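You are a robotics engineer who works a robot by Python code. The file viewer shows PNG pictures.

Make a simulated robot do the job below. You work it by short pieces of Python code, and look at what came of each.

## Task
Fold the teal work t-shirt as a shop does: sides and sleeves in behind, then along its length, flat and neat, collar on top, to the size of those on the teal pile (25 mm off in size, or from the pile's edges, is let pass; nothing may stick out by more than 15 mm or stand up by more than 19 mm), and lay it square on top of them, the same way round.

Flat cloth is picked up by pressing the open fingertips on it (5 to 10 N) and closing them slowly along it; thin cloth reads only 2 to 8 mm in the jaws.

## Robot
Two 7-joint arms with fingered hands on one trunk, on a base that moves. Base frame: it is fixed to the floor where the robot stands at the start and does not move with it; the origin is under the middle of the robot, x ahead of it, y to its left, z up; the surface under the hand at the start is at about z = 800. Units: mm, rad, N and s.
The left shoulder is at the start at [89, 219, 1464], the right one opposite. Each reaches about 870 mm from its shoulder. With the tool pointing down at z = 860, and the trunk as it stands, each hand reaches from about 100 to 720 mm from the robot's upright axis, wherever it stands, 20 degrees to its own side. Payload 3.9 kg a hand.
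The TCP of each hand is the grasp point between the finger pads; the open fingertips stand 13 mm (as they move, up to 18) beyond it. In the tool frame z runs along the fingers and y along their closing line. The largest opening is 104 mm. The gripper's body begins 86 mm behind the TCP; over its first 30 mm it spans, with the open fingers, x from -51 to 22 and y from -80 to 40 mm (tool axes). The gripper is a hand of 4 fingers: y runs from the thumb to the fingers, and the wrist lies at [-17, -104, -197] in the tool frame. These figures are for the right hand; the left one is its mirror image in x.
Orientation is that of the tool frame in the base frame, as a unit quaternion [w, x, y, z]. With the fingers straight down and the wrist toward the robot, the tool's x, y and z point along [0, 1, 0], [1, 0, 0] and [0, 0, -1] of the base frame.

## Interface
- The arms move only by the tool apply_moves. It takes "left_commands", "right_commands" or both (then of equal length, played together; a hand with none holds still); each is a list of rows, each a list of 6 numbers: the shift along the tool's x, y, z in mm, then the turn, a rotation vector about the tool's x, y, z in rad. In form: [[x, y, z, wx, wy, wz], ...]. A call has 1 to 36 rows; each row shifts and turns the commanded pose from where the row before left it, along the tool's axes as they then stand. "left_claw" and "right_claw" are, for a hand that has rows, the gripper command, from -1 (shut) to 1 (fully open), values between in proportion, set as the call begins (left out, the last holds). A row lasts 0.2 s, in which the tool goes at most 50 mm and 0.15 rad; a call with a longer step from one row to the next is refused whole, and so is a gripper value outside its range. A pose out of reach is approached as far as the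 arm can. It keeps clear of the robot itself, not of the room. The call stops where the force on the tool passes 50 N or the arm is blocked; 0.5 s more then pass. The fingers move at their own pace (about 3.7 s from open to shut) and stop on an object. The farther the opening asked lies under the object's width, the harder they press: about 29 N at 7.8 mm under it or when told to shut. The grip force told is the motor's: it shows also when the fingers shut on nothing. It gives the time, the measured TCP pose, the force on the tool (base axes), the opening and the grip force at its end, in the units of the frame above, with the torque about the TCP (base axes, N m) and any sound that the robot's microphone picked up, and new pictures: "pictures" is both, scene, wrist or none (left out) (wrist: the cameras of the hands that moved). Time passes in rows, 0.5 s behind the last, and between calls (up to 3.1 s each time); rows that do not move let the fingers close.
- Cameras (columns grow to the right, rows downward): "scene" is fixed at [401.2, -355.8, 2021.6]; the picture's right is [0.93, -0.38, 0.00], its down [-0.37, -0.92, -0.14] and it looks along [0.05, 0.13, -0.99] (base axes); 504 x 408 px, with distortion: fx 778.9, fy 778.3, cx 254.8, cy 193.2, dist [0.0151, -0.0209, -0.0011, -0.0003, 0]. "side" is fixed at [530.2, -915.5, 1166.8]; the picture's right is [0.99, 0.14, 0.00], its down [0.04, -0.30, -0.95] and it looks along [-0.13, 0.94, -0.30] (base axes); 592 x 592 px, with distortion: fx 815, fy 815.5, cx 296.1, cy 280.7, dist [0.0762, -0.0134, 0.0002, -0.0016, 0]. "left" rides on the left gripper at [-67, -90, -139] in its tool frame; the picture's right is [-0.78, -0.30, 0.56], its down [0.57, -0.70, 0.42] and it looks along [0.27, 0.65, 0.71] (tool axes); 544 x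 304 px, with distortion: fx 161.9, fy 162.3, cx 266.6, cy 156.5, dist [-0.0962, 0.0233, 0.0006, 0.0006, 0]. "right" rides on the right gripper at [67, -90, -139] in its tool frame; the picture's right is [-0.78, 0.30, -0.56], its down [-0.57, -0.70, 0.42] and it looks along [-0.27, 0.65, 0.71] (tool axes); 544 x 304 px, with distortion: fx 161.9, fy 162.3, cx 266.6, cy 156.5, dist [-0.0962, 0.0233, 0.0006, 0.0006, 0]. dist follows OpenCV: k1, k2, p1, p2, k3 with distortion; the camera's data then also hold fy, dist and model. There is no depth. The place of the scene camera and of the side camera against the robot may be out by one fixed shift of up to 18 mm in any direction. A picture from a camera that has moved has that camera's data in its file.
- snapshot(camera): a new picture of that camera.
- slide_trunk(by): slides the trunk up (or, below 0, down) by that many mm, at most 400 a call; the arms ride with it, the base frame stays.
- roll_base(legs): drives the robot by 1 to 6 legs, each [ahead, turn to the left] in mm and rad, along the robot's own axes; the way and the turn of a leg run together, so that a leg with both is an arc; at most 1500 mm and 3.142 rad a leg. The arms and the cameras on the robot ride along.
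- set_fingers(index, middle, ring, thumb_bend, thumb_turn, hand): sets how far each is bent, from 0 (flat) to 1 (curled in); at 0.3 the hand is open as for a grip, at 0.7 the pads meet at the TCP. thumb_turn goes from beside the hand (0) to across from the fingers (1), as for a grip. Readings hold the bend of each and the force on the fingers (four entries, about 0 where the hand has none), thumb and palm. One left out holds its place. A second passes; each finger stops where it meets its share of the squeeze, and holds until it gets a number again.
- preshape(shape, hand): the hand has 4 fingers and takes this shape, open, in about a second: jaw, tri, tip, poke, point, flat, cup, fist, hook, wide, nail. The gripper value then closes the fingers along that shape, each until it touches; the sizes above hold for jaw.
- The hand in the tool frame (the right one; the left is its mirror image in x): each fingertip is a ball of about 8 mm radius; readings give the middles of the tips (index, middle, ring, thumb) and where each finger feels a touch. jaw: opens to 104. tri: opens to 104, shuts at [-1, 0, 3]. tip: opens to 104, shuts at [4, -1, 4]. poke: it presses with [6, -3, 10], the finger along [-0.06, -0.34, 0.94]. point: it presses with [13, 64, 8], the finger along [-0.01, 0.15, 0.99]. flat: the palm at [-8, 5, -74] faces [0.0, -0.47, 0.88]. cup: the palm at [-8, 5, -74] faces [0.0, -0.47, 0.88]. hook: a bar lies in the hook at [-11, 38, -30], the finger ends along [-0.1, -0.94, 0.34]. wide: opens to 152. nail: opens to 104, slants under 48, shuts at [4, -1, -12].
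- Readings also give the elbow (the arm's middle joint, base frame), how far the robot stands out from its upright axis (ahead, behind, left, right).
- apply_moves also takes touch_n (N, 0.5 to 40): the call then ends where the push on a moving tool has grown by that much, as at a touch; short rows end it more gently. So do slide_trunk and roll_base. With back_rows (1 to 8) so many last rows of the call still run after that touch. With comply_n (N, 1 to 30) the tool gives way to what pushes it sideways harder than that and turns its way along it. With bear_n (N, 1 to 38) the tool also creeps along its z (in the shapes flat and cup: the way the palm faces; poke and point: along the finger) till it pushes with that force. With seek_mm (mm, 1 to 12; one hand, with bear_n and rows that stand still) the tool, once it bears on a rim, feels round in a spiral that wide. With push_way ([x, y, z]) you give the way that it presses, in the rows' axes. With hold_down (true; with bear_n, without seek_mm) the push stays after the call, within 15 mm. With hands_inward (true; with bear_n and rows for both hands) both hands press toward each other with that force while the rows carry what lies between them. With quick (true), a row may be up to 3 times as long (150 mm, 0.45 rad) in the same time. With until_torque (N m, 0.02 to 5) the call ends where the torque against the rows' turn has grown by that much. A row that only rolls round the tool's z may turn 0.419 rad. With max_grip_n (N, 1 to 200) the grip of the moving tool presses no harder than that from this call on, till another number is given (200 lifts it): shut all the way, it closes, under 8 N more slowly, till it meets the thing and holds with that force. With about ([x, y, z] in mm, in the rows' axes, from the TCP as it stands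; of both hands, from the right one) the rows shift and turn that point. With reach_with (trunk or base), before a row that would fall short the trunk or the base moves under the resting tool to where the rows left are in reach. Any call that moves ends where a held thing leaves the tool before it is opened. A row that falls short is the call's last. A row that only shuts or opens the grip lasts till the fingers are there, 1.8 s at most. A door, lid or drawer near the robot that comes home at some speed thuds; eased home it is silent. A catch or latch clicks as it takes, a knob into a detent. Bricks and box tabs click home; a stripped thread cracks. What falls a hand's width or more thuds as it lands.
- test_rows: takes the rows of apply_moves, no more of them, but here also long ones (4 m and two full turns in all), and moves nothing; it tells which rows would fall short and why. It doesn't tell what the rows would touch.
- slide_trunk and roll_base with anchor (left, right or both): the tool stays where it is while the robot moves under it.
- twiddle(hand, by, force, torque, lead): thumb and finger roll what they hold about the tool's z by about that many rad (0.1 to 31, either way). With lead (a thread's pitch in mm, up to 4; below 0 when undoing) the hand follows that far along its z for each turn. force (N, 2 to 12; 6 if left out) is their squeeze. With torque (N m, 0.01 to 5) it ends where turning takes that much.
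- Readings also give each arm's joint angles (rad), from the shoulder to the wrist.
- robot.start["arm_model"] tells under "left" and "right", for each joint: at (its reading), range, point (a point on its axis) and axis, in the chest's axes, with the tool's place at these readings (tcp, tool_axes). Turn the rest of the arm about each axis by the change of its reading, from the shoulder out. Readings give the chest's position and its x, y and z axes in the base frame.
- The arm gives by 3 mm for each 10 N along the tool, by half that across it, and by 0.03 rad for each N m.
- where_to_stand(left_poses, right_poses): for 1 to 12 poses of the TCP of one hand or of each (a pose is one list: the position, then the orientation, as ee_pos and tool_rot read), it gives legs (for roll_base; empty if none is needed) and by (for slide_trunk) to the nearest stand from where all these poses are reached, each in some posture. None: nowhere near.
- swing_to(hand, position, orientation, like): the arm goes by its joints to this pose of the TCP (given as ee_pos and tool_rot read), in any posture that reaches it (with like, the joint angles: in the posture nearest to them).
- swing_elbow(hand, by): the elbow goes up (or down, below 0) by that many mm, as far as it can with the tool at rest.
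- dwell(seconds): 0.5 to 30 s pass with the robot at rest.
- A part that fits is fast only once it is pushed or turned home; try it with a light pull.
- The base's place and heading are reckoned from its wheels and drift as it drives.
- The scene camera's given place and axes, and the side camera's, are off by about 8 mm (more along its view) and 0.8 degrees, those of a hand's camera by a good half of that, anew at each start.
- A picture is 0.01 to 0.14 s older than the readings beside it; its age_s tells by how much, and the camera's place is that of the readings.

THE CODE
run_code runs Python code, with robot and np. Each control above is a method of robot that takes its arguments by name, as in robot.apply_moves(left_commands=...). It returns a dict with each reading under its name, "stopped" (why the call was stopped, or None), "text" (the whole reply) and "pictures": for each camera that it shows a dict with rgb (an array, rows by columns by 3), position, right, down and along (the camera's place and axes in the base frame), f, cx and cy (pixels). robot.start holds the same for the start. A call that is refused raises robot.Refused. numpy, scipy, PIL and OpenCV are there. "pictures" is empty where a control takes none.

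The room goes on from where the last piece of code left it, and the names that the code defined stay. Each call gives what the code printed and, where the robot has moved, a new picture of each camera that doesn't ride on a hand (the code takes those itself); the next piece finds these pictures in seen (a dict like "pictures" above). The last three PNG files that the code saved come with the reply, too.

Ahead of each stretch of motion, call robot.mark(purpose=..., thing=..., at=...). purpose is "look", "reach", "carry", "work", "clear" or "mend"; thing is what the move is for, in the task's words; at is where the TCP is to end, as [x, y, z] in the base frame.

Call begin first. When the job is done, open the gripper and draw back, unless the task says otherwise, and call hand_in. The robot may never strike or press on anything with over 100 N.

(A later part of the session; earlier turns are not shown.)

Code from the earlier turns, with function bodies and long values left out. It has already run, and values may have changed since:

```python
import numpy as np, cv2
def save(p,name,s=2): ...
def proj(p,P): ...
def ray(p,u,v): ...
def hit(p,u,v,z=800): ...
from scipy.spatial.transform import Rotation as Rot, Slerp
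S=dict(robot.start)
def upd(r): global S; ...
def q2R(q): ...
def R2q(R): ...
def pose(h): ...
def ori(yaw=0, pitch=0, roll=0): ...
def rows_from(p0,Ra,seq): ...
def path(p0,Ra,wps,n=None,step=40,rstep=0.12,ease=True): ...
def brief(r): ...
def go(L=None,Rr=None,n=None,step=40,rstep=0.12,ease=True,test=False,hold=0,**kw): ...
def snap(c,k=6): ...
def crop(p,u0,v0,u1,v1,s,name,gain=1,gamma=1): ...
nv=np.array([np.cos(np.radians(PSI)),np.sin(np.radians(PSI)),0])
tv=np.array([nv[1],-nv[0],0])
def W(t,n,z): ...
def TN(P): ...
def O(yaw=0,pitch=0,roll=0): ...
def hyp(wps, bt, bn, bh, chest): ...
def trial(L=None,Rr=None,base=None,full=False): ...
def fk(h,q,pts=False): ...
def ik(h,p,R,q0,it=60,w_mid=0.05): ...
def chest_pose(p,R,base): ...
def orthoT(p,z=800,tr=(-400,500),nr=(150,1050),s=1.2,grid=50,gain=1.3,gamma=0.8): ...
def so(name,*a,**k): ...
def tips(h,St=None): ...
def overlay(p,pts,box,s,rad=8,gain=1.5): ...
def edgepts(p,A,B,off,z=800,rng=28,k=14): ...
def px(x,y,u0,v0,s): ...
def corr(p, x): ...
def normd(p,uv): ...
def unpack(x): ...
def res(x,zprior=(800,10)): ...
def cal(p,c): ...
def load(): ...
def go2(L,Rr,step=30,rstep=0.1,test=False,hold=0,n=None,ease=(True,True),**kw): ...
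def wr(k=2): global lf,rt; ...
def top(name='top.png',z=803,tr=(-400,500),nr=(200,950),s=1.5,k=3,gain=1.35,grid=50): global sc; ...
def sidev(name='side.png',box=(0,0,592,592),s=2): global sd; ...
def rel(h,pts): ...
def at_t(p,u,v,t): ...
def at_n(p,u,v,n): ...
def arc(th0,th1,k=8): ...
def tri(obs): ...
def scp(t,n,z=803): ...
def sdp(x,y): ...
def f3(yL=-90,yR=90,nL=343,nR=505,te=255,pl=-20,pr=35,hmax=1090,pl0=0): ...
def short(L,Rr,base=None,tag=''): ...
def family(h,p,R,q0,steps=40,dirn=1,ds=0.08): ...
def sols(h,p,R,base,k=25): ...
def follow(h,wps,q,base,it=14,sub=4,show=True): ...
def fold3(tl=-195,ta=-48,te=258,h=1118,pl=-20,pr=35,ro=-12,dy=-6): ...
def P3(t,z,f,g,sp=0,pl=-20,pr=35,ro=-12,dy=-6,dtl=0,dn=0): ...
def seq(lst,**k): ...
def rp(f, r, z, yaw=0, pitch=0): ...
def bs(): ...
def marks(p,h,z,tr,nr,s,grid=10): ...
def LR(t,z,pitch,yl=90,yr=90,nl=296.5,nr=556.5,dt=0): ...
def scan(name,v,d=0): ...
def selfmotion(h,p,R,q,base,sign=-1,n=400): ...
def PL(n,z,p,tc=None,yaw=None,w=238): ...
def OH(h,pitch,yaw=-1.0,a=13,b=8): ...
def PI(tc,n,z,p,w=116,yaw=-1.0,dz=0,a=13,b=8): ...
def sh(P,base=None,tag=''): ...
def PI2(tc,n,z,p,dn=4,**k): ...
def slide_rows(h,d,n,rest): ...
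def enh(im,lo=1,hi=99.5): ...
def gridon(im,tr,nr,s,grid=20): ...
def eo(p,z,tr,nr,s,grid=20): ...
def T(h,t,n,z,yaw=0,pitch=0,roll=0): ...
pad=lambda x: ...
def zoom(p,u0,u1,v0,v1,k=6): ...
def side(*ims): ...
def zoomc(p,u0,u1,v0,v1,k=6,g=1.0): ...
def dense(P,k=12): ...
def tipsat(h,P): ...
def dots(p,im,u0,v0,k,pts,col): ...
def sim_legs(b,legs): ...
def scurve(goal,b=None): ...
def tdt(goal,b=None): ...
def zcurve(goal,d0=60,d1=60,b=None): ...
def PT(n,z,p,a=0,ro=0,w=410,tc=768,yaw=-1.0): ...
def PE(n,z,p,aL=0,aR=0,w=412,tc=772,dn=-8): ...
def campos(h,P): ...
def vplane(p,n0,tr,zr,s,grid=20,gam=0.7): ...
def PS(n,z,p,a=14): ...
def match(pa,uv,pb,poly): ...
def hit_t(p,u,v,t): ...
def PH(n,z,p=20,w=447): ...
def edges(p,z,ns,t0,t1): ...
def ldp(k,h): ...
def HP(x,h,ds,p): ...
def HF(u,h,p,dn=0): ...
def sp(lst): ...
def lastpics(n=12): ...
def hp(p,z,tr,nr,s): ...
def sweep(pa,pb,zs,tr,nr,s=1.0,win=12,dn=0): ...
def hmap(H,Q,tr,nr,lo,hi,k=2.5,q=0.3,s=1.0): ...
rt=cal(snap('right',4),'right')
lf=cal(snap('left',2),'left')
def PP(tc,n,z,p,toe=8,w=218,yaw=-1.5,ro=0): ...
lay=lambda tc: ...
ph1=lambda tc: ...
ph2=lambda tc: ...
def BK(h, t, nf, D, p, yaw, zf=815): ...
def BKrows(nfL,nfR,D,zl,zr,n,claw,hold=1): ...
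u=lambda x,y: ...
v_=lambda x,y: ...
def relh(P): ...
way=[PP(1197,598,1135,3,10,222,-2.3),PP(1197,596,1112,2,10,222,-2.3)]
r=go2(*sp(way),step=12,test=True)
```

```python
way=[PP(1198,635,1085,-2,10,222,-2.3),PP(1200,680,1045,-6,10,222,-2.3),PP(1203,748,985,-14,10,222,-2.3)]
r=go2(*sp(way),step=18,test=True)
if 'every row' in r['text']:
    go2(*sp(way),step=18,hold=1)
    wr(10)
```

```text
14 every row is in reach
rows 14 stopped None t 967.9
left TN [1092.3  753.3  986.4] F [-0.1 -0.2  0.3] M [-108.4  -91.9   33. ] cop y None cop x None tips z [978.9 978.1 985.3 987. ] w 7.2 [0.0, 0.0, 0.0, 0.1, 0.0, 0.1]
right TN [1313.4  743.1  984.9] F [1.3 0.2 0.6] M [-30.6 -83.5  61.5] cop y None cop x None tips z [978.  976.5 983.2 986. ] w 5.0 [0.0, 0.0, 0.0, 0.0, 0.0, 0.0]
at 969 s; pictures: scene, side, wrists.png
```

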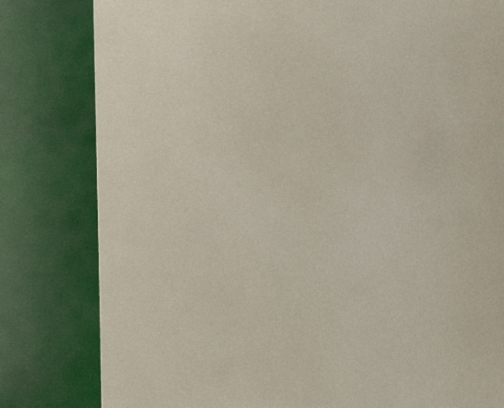

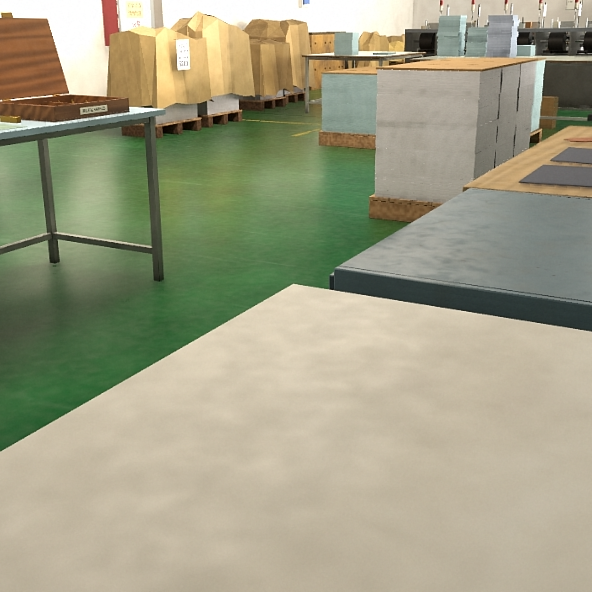

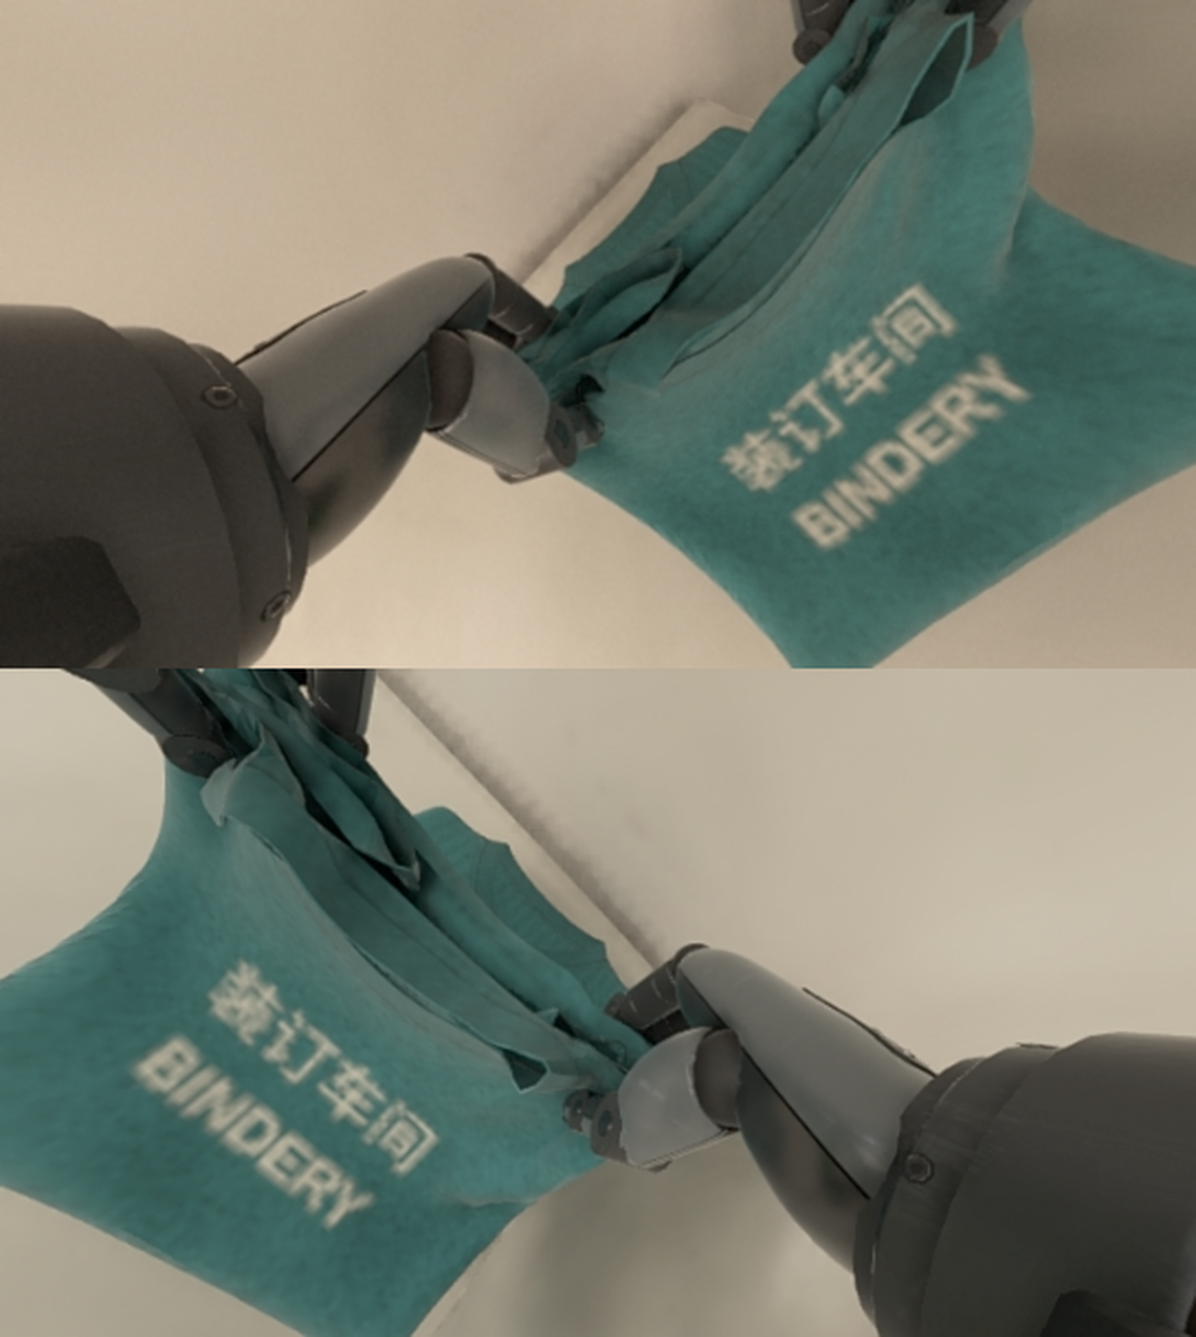

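```python
save(np.vstack([orthoT(lf,870,(1000,1400),(540,780),2.5,grid=20),orthoT(rt,870,(1000,1400),(540,780),2.5,grid=20)]),'o.png',1)
for z in (860,870,880):
    print(z,'L near',[TN(hit(lf,*u(*a),z))[:2].round() for a in [(875,666),(1000,580),(1100,515),(1194,466)]],'R near',[TN(hit(rt,*v_(*a),z))[:2].round() for a in [(2,1187),(150,1255),(305,1335)]])
    print('   L left',[TN(hit(lf,*u(*a),z))[:2].round() for a in [(793,666),(750,615)]],'R left',[TN(hit(rt,*v_(*a),z))[:2].round() for a in [(2,978),(70,940)]])
    print('   L right',[TN(hit(lf,*u(*a),z))[:2].round() for a in [(1194,265),(1100,228)]],'R right',[TN(hit(rt,*v_(*a),z))[:2].round() for a in [(415,1335),(470,1265)]])
print('print corners',tri([(lf,u(826,548)),(rt,v_(135,1082))]),tri([(lf,u(1025,398)),(rt,v_(333,1228))]))
bs()
```

```text
860 L near [array([1091.,  559.]), array([1175.,  558.]), array([1232.,  558.]), array([1272.,  558.])] R near [array([1134.,  560.]), array([1201.,  558.]), array([1293.,  559.])]
   L left [array([1052.,  580.]), array([1051.,  615.])] R left [array([1048.,  624.]), array([1041.,  652.])]
   L right [array([1359.,  614.]), array([1366.,  648.])] R right [array([1351.,  584.]), array([1356.,  634.])]
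870 L near [array([1093.,  563.]), array([1174.,  563.]), array([1229.,  563.]), array([1268.,  563.])] R near [array([1138.,  565.]), array([1202.,  562.]), array([1292.,  563.])]
   L left [array([1055.,  584.]), array([1055.,  618.])] R left [array([1055.,  627.]), array([1049.,  654.])]
   L right [array([1352.,  617.]), array([1359.,  649.])] R right [array([1347.,  588.]), array([1352.,  636.])]
880 L near [array([1095.,  568.]), array([1173.,  567.]), array([1226.,  567.]), array([1263.,  567.])] R near [array([1142.,  569.]), array([1204.,  567.]), array([1291.,  568.])]
   L left [array([1059.,  588.]), array([1058.,  620.])] R left [array([1062.,  629.]), array([1056.,  655.])]
   L right [array([1344.,  619.]), array([1351.,  651.])] R right [array([1344.,  591.]), array([1349.,  638.])]
print corners (array([1118. ,  612.1,  845.4]), [1.6, 2.3]) (array([1265.7,  608. ,  855.4]), [0.1, 0.2])
base t,n [1009.    39.3] heading -2.3 chest 1332.8
at 969 s; pictures: o.png
```

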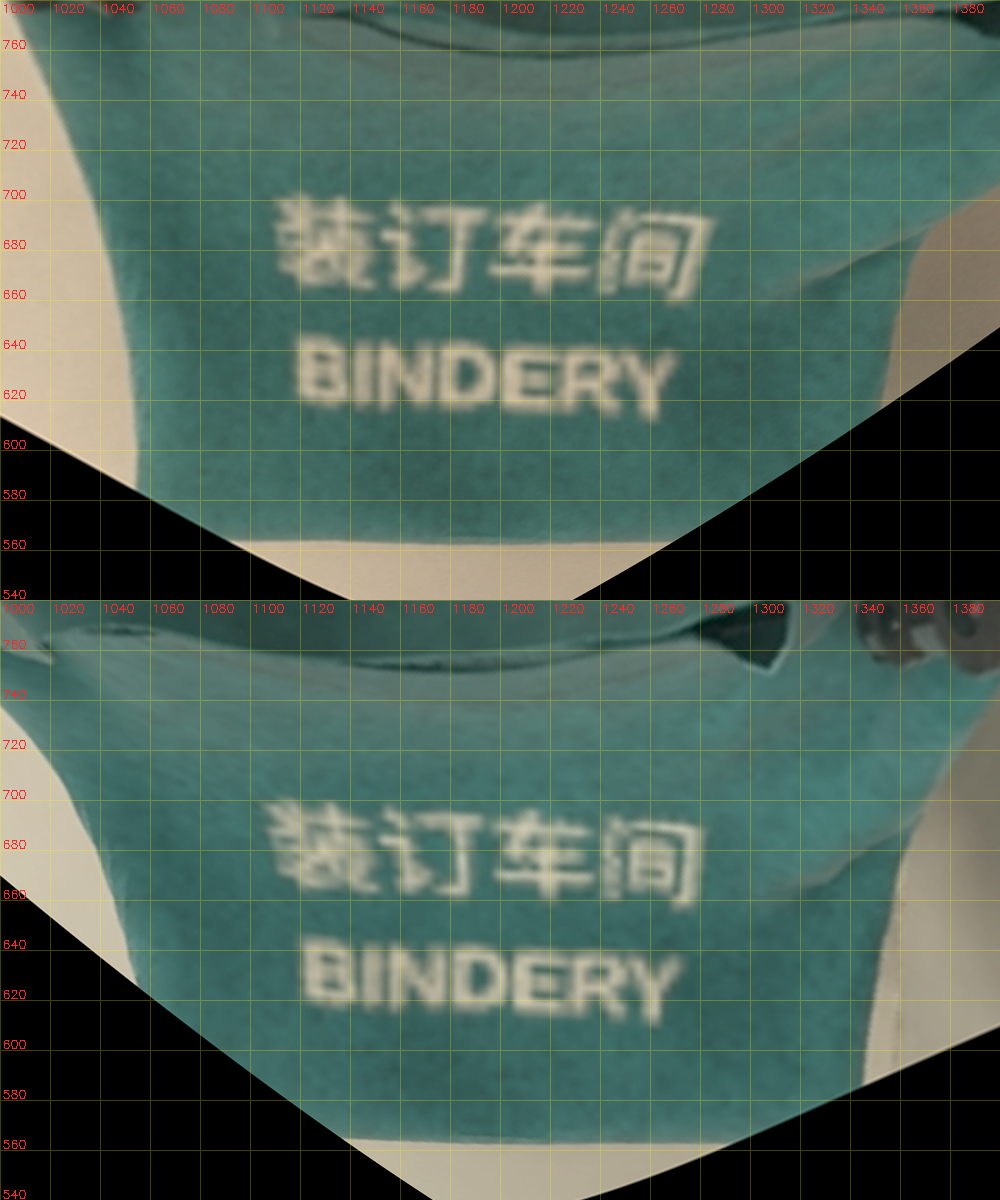

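```python
lf0,rt0=lf,rt
cur=[PP(1203,748,985,-14,10,222,-2.3)]
end=[PP(1205,810,930,-20,10,222,-2.3),PP(1207,850,900,-28,10,222,-2.3),PP(1208,880,892,-28,10,222,-2.3)]
short(*sp(cur+end),(1017,245,-2.3,1334),'from new stand')
fin=[PP(1208,900,890,-20,10,222,-2.3),PP(1209,930,890,-8,10,222,-2.3),PP(1210,950,890,6,10,222,-2.3)]
short(*sp(cur+end+fin),(1017,245,-2.3,1334),'sweep')
short(*sp(cur+end+fin),(1017,255,-2.3,1334),'sweep')
short(*sp(cur+end+fin),(1017,255,-2.3,1284),'sweep')
print(S['text'][-1500:])
```

```text
from new stand (1017, 245, -2.3, 1334) left: row 4 (row 4: the arm is stretched; short by 13.0 mm and 0.0 rad
sweep (1017, 245, -2.3, 1334) left: row 4 (row 4: the arm is stretched; short by 13.0 mm and 0.0 rad
sweep (1017, 255, -2.3, 1334) every row is in reach
sweep (1017, 255, -2.3, 1284) every row is in reach
clock: 967.9
left_ee_pos: [345.5, -1281.1, 986.4]
left_tool_rot: [-0.107, 0.869, 0.48, -0.058]
left_contact_force: [-0.3, 0.1, -0.2]
left_torque: [-0.14, -0.04, -0.01]
left_width: 7.2
left_gripper_force: 29.0
left_shape: jaw
left_bend: [0.65, 0.64, 0.7, 0.68, 1.0]
left_finger forces: [0.0, 0.0, 0.0, 0.1, 0.0, 0.1]
left_fingertips: [[-8.1, 14.3, 4.2], [10.0, 14.5, 5.0], [29.3, 6.1, -0.3], [-0.4, -4.3, 0.5]]
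left_joint angles: [1.436, -0.066, -1.525, 0.332, 1.452, -0.946, 0.581]
left_elbow: [63.0, -996.1, 1278.9]
right_ee_pos: [262.1, -1486.1, 984.9]
right_tool_rot: [-0.093, 0.772, 0.625, -0.075]
right_contact_force: [0.3, 1.3, -0.6]
right_torque: [-0.1, -0.01, -0.04]
right_width: 5.0
right_gripper_force: 29.1
right_shape: jaw
right_bend: [0.65, 0.65, 0.71, 0.69, 1.0]
right_finger forces: [0.0, 0.0, 0.0, 0.0, 0.0, 0.0]
right_fingertips: [[8.2, 13.0, 3.9], [-10.7, 12.5, 5.6], [-30.5, 5.0, 0.5], [2.2, -6.2, 0.4]]
right_joint angles: [1.005, 0.785, -1.012, 1.087, 1.162, -1.037, 0.309]
right_elbow: [-136.9, -1421.0, 1250.9]
left joints allow a turn about the tool's z of: [0.0, 0.0]
right joints allow a turn about the tool's z of: [0.873, -0.524]
trunk travel left (down, up): [-787.0, 153.0]
robot x, y, heading: [-299.8, -964.2, -0.38]
stands out: [780.0, 240.0, 300.0, 440.0]
chest position: [-297.2, -961.2, 1332.8]
chest axes: [[0.9268, -0.3757, -0.0005], [0.3757, 0.9268, 0.0003], [0.0003, -0.0004, 1.0]]
stops so far: 1
at 969 s; pictures: scene, side
```

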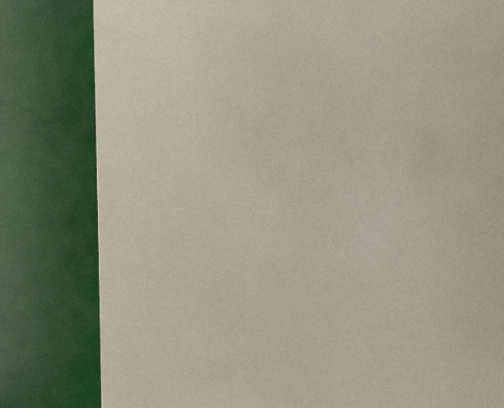

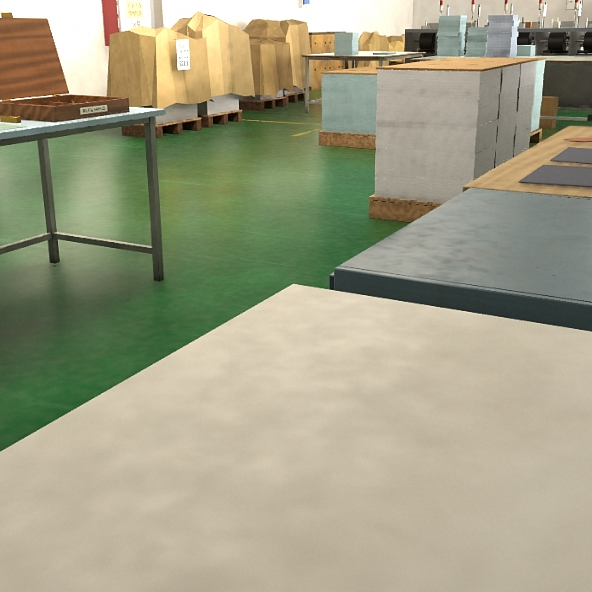

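```python
r=upd(robot.roll_base(legs=[[213,0]],anchor='both'));brief(r);load();bs()
print([l for l in r['text'].split('\n') if 'stop' in l or 'bump' in l or 'sound' in l])
wr(10)
save(np.vstack([orthoT(lf,870,(1000,1400),(540,780),2.5,grid=20),orthoT(rt,870,(1000,1400),(540,780),2.5,grid=20)]),'o.png',1)
```

```text
stopped: None
left pos [  345.  -1281.3   985.3] F [0.0, -0.1, -0.1] w 7.2 gf 29.5
right pos [  261.7 -1486.6   984.9] F [0.0, 1.1, -0.6] w 5.0 gf 29.1
base [-284.2, -962.5, -0.384] chest [-290.0, -964.0, 1332.7] t 970.6
left TN [1092.6  752.9  985.3] F [-0.1  0.1  0.1] M [-55.5 -98.8  45.4] cop y None cop x None tips z [977.7 976.9 984.1 985.9] w 7.2 [0.0, 0.0, 0.1, 0.0, 0.0, 0.0]
right TN [1314.   742.9  984.9] F [ 1.1 -0.1  0.6] M [-61.5 -39.4  40.8] cop y None cop x None tips z [977.9 976.4 983.1 986. ] w 5.0 [0.0, 0.0, 0.0, 0.1, 0.1, 0.1]
base t,n [1002.2   53.4] heading -2.5 chest 1332.7
['stops so far: 1']
at 971 s; pictures: scene, side, wrists.png, o.png
```

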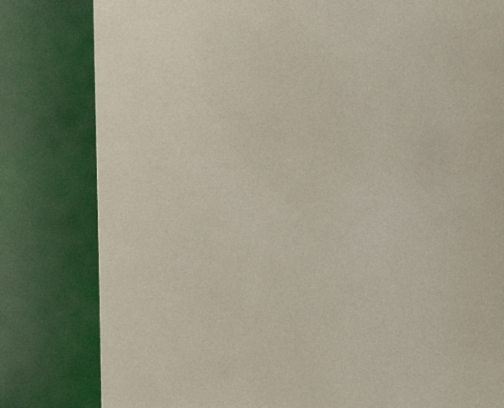

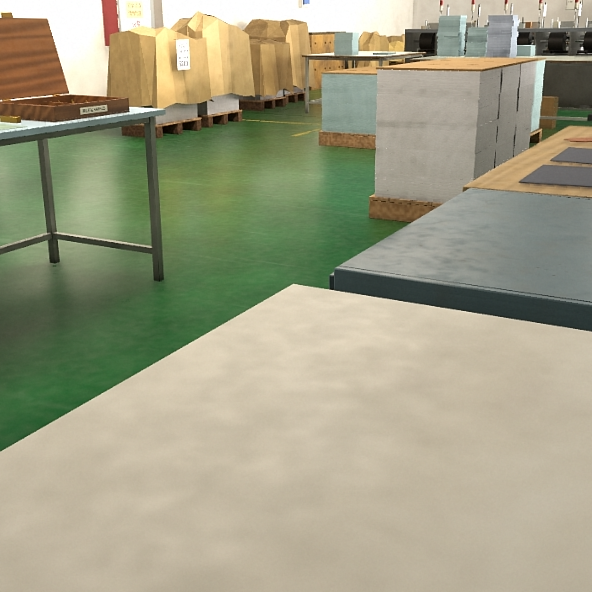

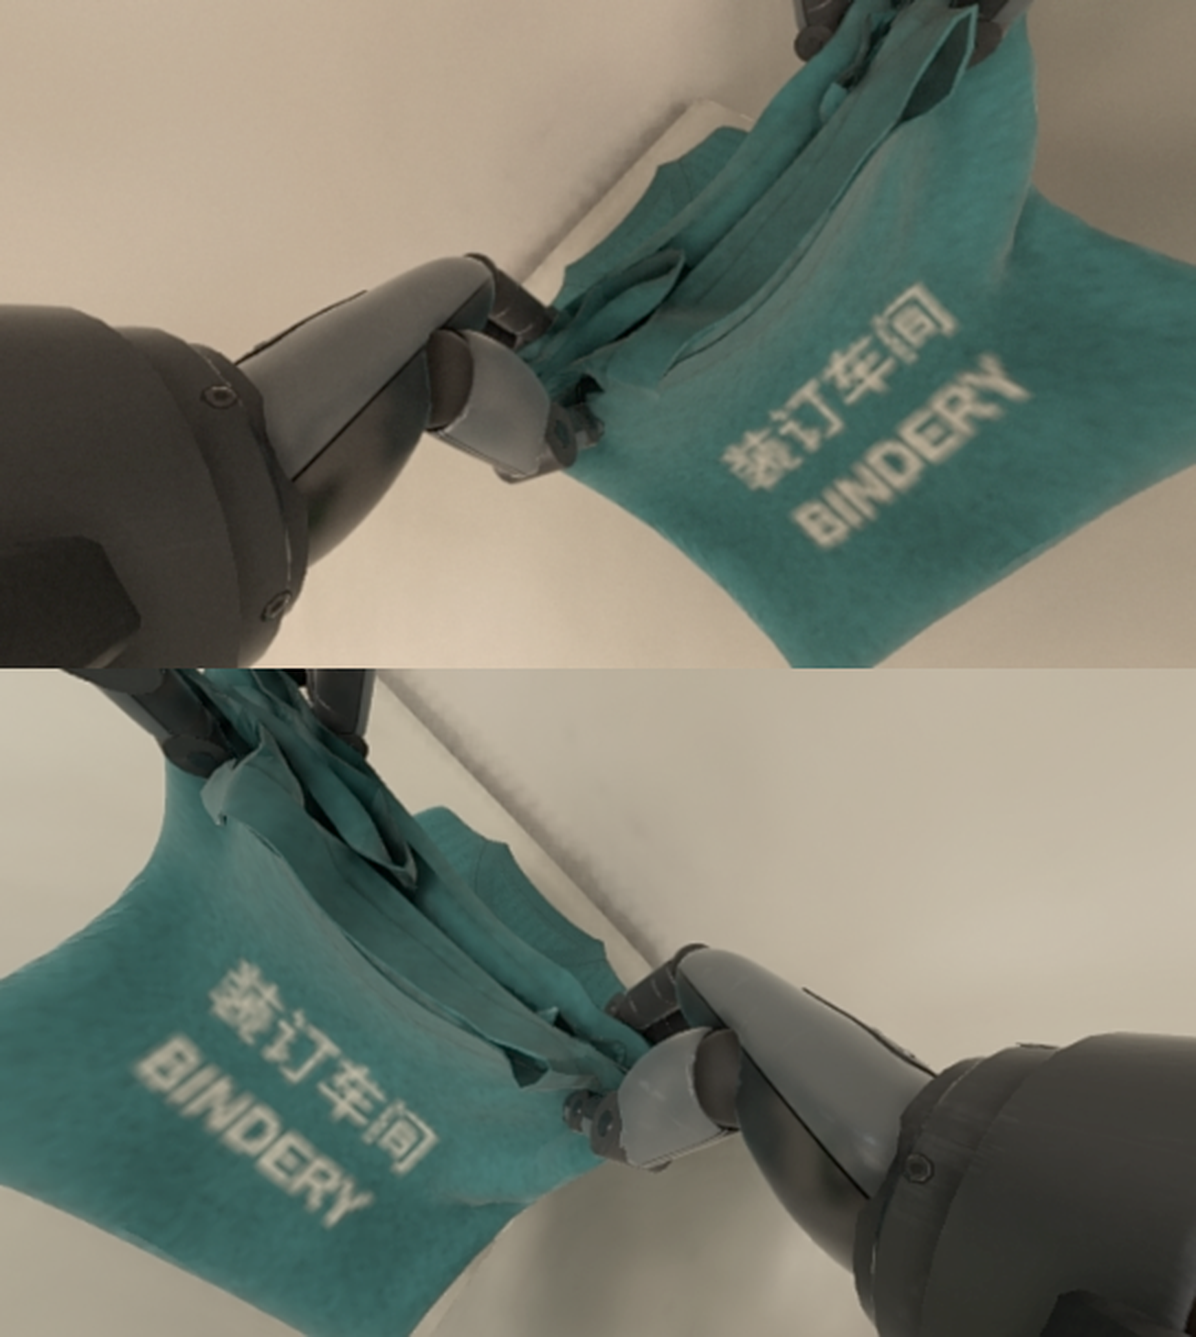

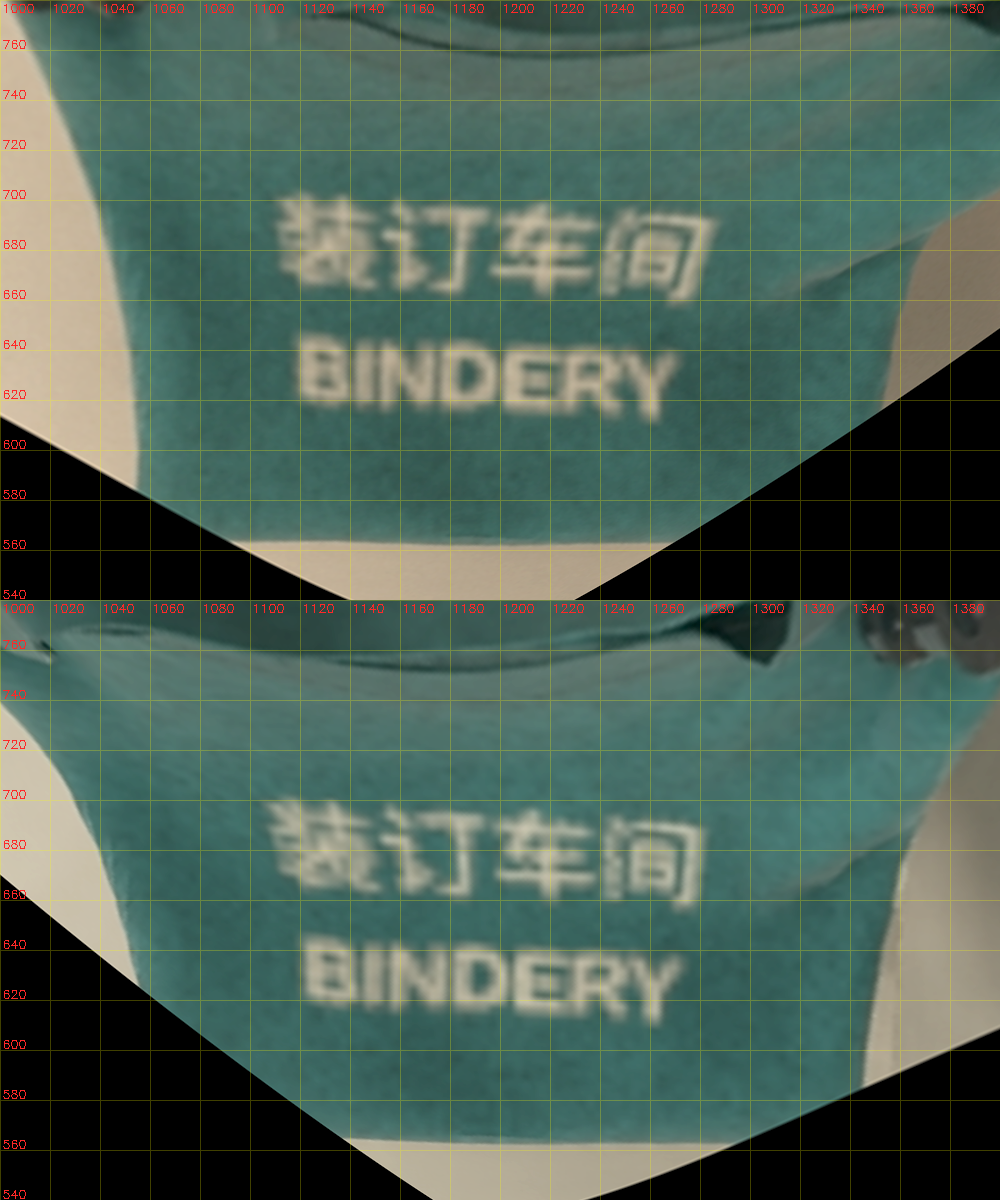

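```python
print(r['text'])
```

```text
clock: 970.6
left_ee_pos: [345.0, -1281.3, 985.3]
left_tool_rot: [-0.108, 0.869, 0.48, -0.059]
left_contact_force: [0.0, -0.1, -0.1]
left_torque: [-0.12, 0.01, -0.02]
left_width: 7.2
left_gripper_force: 29.5
left_shape: jaw
left_bend: [0.65, 0.64, 0.7, 0.68, 1.0]
left_finger forces: [0.0, 0.0, 0.1, 0.0, 0.0, 0.0]
left_fingertips: [[-8.1, 14.3, 4.2], [10.0, 14.5, 5.0], [29.3, 6.1, -0.3], [-0.4, -4.3, 0.5]]
left_joint angles: [1.452, -0.216, -1.545, 0.068, 1.562, -0.942, 0.44]
left_elbow: [36.0, -1025.9, 1273.9]
right_ee_pos: [261.7, -1486.6, 984.9]
right_tool_rot: [-0.097, 0.771, 0.624, -0.077]
right_contact_force: [0.0, 1.1, -0.6]
right_torque: [-0.06, -0.05, -0.03]
right_width: 5.0
right_gripper_force: 29.1
right_shape: jaw
right_bend: [0.65, 0.65, 0.71, 0.69, 1.0]
right_finger forces: [0.0, 0.0, 0.0, 0.1, 0.1, 0.1]
right_fingertips: [[8.2, 13.0, 3.9], [-10.7, 12.5, 5.6], [-30.5, 5.0, 0.5], [2.2, -6.2, 0.4]]
right_joint angles: [0.988, 0.81, -1.007, 1.138, 1.157, -1.049, 0.33]
right_elbow: [-137.0, -1429.1, 1250.0]
trunk travel left (down, up): [-786.0, 154.0]
robot x, y, heading: [-284.2, -962.5, -0.384]
stands out: [770.0, 240.0, 300.0, 440.0]
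chest position: [-290.0, -964.0, 1332.7]
chest axes: [[0.9267, -0.3759, -0.0004], [0.3759, 0.9267, 0.0003], [0.0002, -0.0005, 1.0]]
stops so far: 1
cut short: leg 1
at 971 s; pictures: none, as the robot has not moved
```

```python
am=robot.start['arm_model']['left']
print(am)
pl=pose('left')
for d in [(0,-20,0),(0,-50,0),(0,0,30),(0,10,0),(0,20,0)]:
    w=[(pl[0]+d[0]*tv+d[1]*nv+np.array([0,0,d[2]]),pl[1])]
    t=robot.test_rows(left_commands=rows_from(*pl,w))['text'];print(d,[l for l in t.split('\n') if 'fingertips at' not in l])
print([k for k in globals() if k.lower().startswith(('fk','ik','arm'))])
```

```text
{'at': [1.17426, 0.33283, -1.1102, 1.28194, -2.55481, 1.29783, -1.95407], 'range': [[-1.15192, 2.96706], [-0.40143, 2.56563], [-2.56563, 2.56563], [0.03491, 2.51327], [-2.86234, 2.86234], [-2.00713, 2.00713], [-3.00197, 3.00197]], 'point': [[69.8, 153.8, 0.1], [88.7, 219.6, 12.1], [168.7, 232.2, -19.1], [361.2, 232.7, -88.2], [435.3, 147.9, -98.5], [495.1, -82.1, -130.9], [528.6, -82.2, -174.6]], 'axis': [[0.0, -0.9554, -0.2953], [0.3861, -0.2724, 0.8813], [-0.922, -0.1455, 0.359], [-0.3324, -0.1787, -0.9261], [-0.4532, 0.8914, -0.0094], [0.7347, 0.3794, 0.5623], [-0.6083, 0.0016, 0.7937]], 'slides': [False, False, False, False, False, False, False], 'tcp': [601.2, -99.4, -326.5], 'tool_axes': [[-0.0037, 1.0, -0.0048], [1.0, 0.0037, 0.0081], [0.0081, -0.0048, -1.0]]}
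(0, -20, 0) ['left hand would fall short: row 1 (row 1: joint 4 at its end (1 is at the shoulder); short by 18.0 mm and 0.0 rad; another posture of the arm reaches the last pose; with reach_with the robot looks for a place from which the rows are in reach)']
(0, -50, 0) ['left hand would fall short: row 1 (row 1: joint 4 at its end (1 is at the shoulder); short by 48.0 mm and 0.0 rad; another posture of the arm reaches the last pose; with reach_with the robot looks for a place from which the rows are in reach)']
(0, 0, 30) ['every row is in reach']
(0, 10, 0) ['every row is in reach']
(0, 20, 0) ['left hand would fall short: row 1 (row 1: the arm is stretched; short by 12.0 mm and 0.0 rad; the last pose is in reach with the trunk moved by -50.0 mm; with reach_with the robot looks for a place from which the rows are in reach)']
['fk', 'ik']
at 971 s; pictures: scene, side
```

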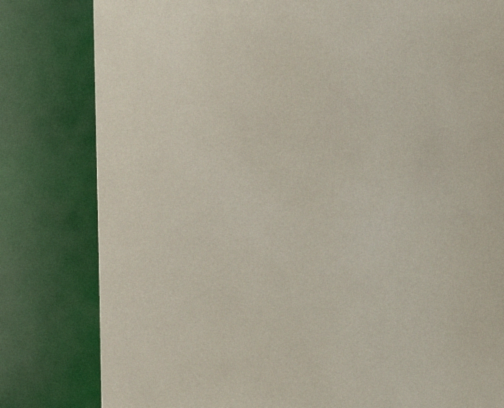

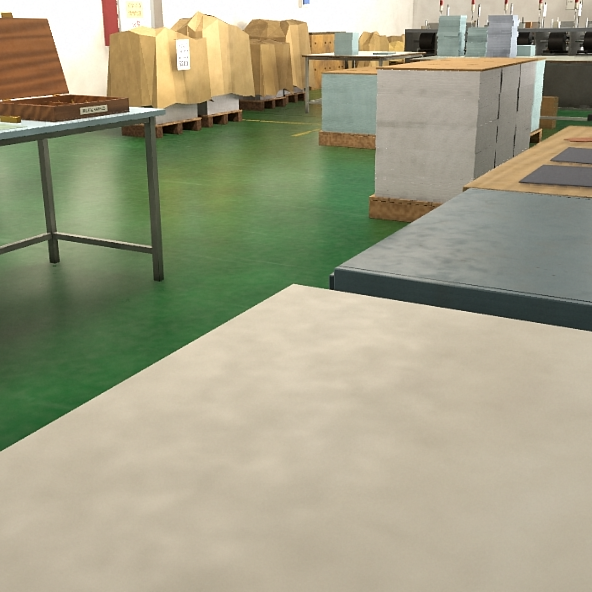

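```python
qn=np.array(S['left_joint angles']);p0,R0=fk('left',qn)
best=[]
for q4 in (0.8,0.9,1.0):
  for d2 in (0,0.2,0.4,0.6):
    q0=np.array([1.436,-0.066+d2,-1.525,q4,1.452,-0.946,0.581])
    q,e,er,P=ik('left',p0,R0,q0,w_mid=0.0)
    dev=[];
    for s in np.linspace(0,1,11):
        p,R=fk('left',qn+(q-qn)*s);dev.append((p-p0,Rot.from_matrix(R@R0.T).magnitude()))
    k=np.argmax([np.linalg.norm(d[0]) for d in dev])
    print(q.round(3),round(e,2),round(er,3),'max dev',dev[k][0].round(1),round(max(d[1] for d in dev),3))
```

```text
[ 1.4  0.1 -1.6  0.7  1.4 -0.9  0.8] 0.0 0.0 max dev [ 6.9 -2.8  0.8] 0.002
[ 1.4  0.1 -1.6  0.7  1.4 -0.9  0.8] 0.0 0.0 max dev [ 6.5 -2.4  0.1] 0.003
[ 1.4  0.1 -1.6  0.7  1.4 -0.9  0.8] 0.0 0.0 max dev [ 6.6 -2.5  0.3] 0.002
[ 1.4  0.1 -1.6  0.7  1.4 -0.9  0.8] 0.0 0.0 max dev [ 6.9 -2.8  0.8] 0.002
[ 1.4  0.1 -1.6  0.7  1.4 -0.9  0.8] 0.0 0.0 max dev [ 7.  -2.8  0.9] 0.002
[ 1.4  0.1 -1.6  0.7  1.4 -0.9  0.8] 0.0 0.0 max dev [ 6.6 -2.5  0.3] 0.002
[ 1.4  0.1 -1.6  0.7  1.4 -0.9  0.8] 0.0 0.0 max dev [ 6.6 -2.5  0.3] 0.002
[ 1.4  0.1 -1.6  0.7  1.4 -0.9  0.8] 0.0 0.0 max dev [ 7.  -2.8  0.9] 0.002
[ 1.4  0.1 -1.6  0.7  1.4 -0.9  0.8] 0.0 0.0 max dev [ 7.  -2.8  0.9] 0.002
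[ 1.4  0.1 -1.6  0.7  1.4 -0.9  0.8] 0.0 0.0 max dev [ 6.7 -2.6  0.5] 0.002
[ 1.4  0.1 -1.6  0.7  1.4 -0.9  0.8] 0.0 0.0 max dev [ 6.6 -2.5  0.3] 0.002
[ 1.4  0.1 -1.6  0.7  1.4 -0.9  0.8] 0.0 0.0 max dev [ 6.8 -2.7  0.6] 0.002
at 971 s; pictures: none, as the robot has not moved
```

```python
q,e,er,P=ik('left',p0,R0,np.array([1.436,0.134,-1.525,0.9,1.452,-0.946,0.581]),w_mid=0.0);print([round(float(x),3) for x in q])
robot.mark(purpose='mend',thing='left elbow at its limit, while holding the t-shirt',at=list(S['left_ee_pos']))
r=upd(robot.swing_to(hand='left',position=list(S['left_ee_pos']),orientation=list(S['left_tool_rot']),like=[float(x) for x in q]))
brief(r);load();print(S['left_joint angles'],S['left_elbow']);bs()
```

```text
[1.437, 0.108, -1.585, 0.655, 1.396, -0.943, 0.767]
stopped: None
left pos [  345.  -1281.8   985.2] F [-0.4, 0.1, -0.1] w 7.2 gf 29.0
right pos [  261.6 -1486.6   984.8] F [-0.1, 1.1, -0.5] w 5.0 gf 29.0
base [-284.3, -962.4, -0.384] chest [-290.2, -964.1, 1332.9] t 972.5
left TN [1093.1  753.1  985.2] F [-0.1 -0.4  0.2] M [-125.1  -81.7   31.1] cop y None cop x None tips z [977.5 976.8 984.  985.8] w 7.2 [0.0, 0.0, 0.0, 0.0, 0.0, 0.0]
right TN [1314.   742.8  984.8] F [ 1.1 -0.2  0.6] M [-63.6 -48.9  43.2] cop y None cop x None tips z [977.8 976.3 983.  985.9] w 5.0 [0.1, 0.0, 0.0, 0.0, 0.0, 0.0]
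[1.414, 0.084, -1.513, 0.614, 1.342, -0.972, 0.74] [100.1, -967.1, 1283.1]
base t,n [1002.1   53.3] heading -2.5 chest 1332.9
at 973 s; pictures: scene, side
```

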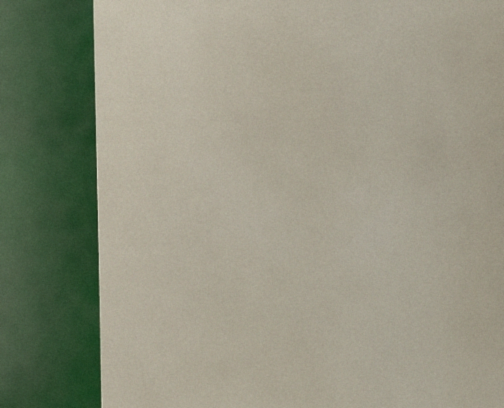

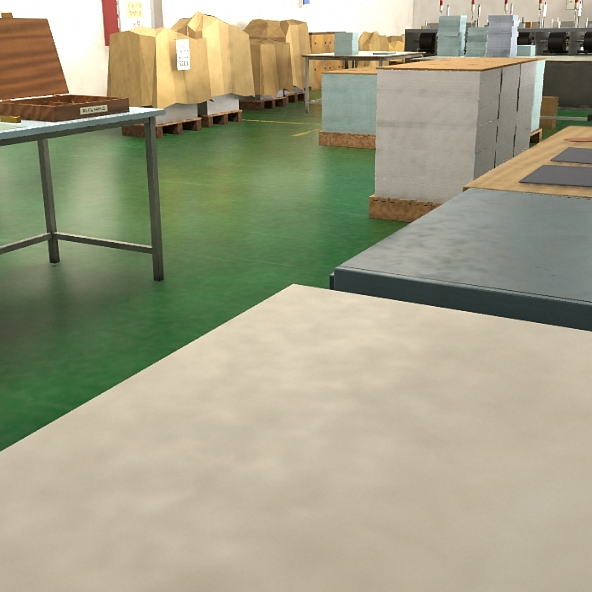

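```python
print(TN(np.array(S['chest position'])))
robot.mark(purpose='carry',thing='folded t-shirt onto the teal pile',at=list(W(1207,865,895)))
r=upd(robot.roll_base(legs=[[203,0]],anchor='both'));brief(r);load();bs();print(TN(np.array(S['chest position'])))
print([l for l in r['text'].split('\n') if 'stop' in l or 'bump' in l or 'sound' in l or 'cut' in l]);print(S['left_joint angles'],S['right_joint angles'])
wr(10)
save(np.vstack([orthoT(lf,870,(1000,1400),(540,780),2.5,grid=20),orthoT(rt,870,(1000,1400),(540,780),2.5,grid=20)]),'o.png',1)
```

```text
[1005.7   48.3 1332.9]
stopped: None
left pos [  343.9 -1283.    985.8] F [-0.2, 0.0, -0.2] w 7.2 gf 29.5
right pos [  259.7 -1487.1   985. ] F [0.0, 1.2, -0.5] w 5.0 gf 29.0
base [-101.5, -1037.0, -0.388] chest [-102.9, -1039.7, 1332.7] t 977.6
left TN [1094.6  752.4  985.8] F [-0.1 -0.1  0.2] M [ -96.8 -110.5   37.6] cop y None cop x None tips z [978.3 977.5 984.7 986.4] w 7.2 [0.0, 0.0, 0.1, 0.0, 0.0, 0.0]
right TN [1315.1  741.2  985. ] F [ 1.2 -0.1  0.6] M [-51.9 -41.4  41.2] cop y None cop x None tips z [978.1 976.4 983.1 986.1] w 5.0 [0.1, 0.1, 0.1, 0.0, 0.1, 0.0]
base t,n [1011.4  250.5] heading -2.7 chest 1332.7
[1014.4  250.1 1332.7]
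['stops so far: 1']
[1.333, 0.607, -1.614, 1.855, 0.897, -1.183, 1.539] [0.515, 1.388, -0.904, 2.115, 0.951, -0.993, 0.798]
at 978 s; pictures: scene, side, wrists.png, o.png
```

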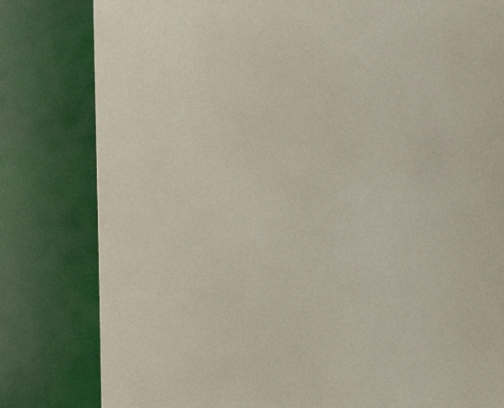

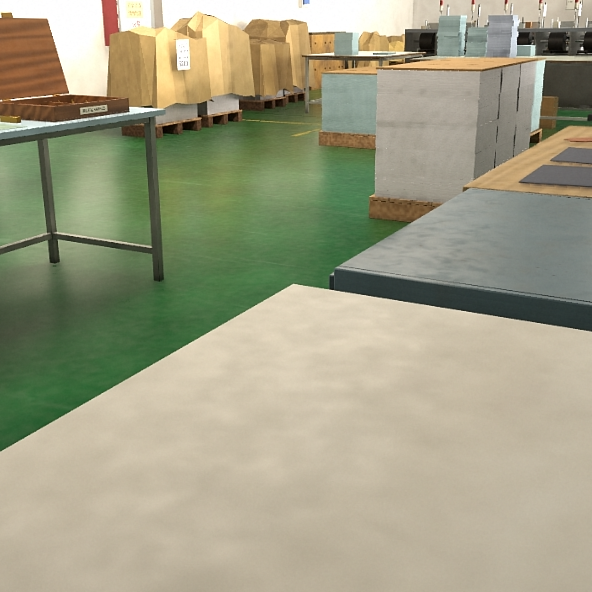

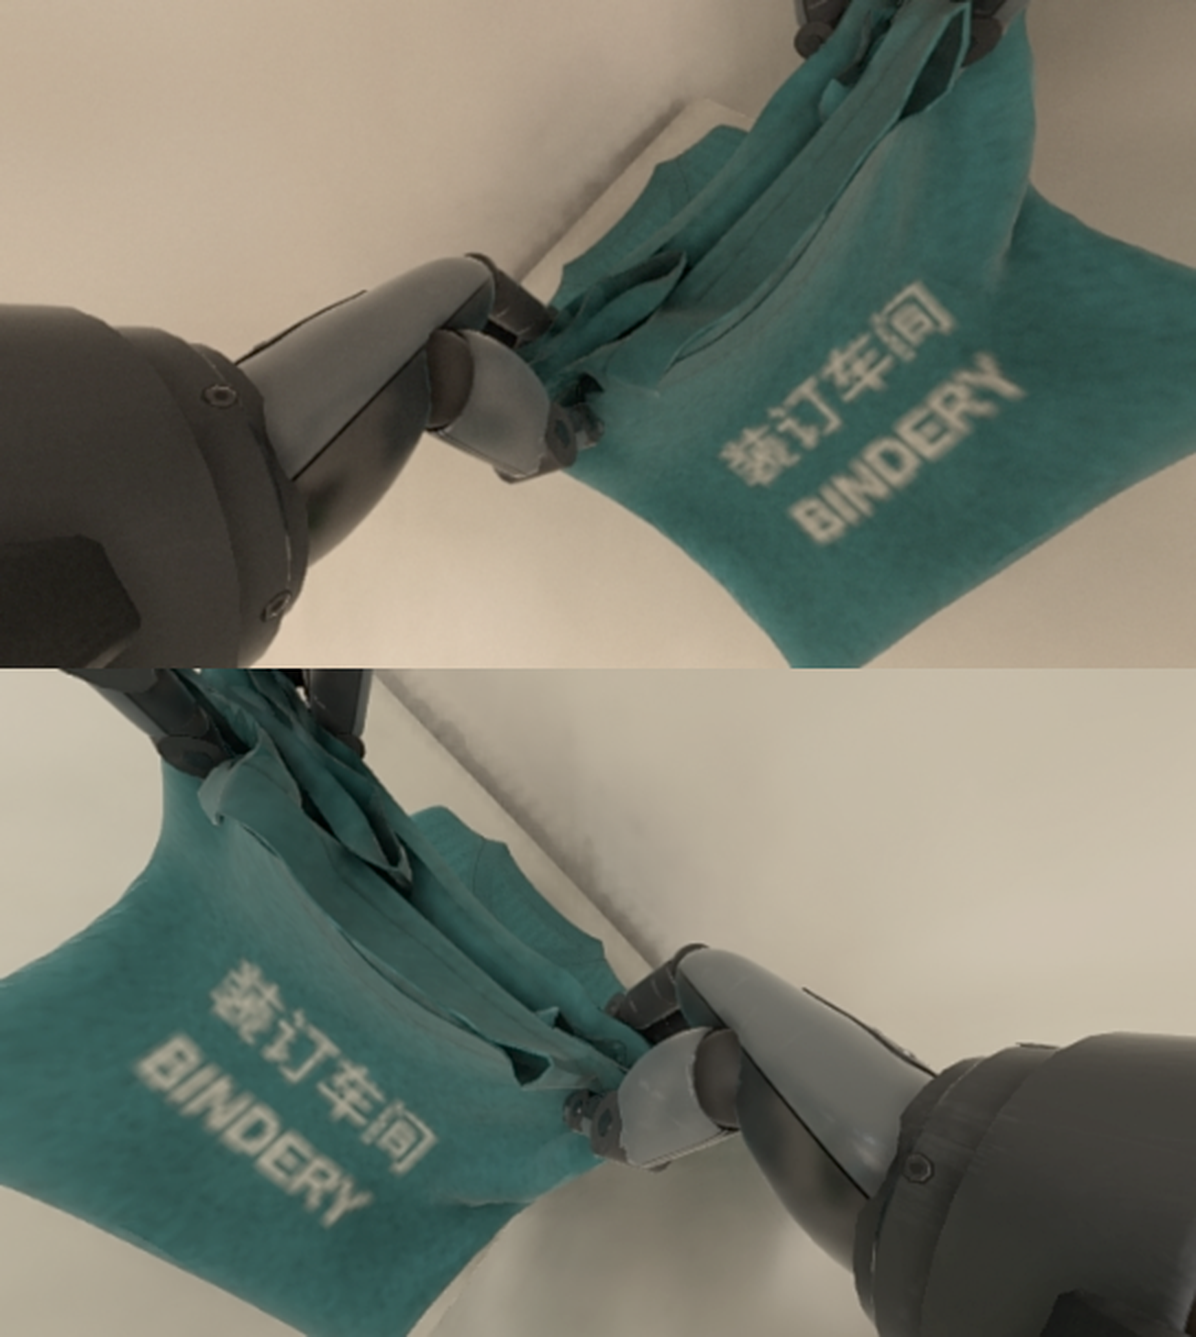

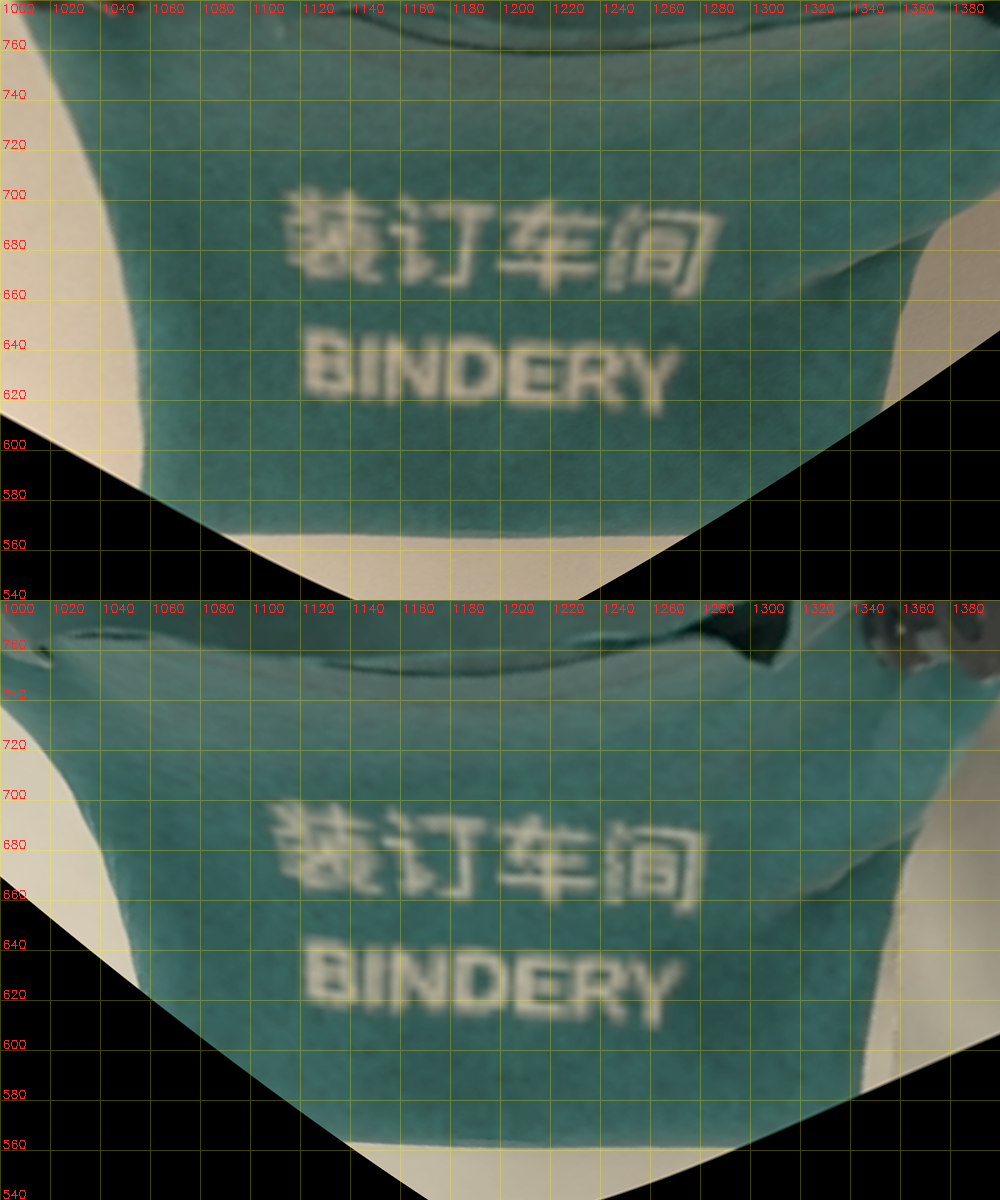

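```python
print('tipL',tri([(lf,u(563,265)),(rt,v_(503,843))]),'tipR',tri([(lf,u(660,163)),(rt,v_(603,940))]))
for z in (847,):
    print([TN(hit(lf,*u(*a),z)).round() for a in [(563,265),(660,163),(722,125)]],[TN(hit(rt,*v_(*a),z)).round() for a in [(438,806),(503,843),(603,940)]])
save(np.vstack([orthoT(lf,847,(1020,1420),(860,1040),2.5,grid=20),orthoT(rt,847,(1020,1420),(860,1040),2.5,grid=20)]),'o.png',1)
```

```text
tipL (array([1131. ,  970.5,  815. ]), [1.3, 1.4]) tipR (array([1292.4,  966. ,  814.8]), [0.3, 0.2])
[array([1132.,  947.,  847.]), array([1278.,  939.,  847.]), array([1342.,  913.,  847.])] [array([1077.,  916.,  847.]), array([1144.,  939.,  847.]), array([1289.,  938.,  847.])]
at 978 s; pictures: o.png
```

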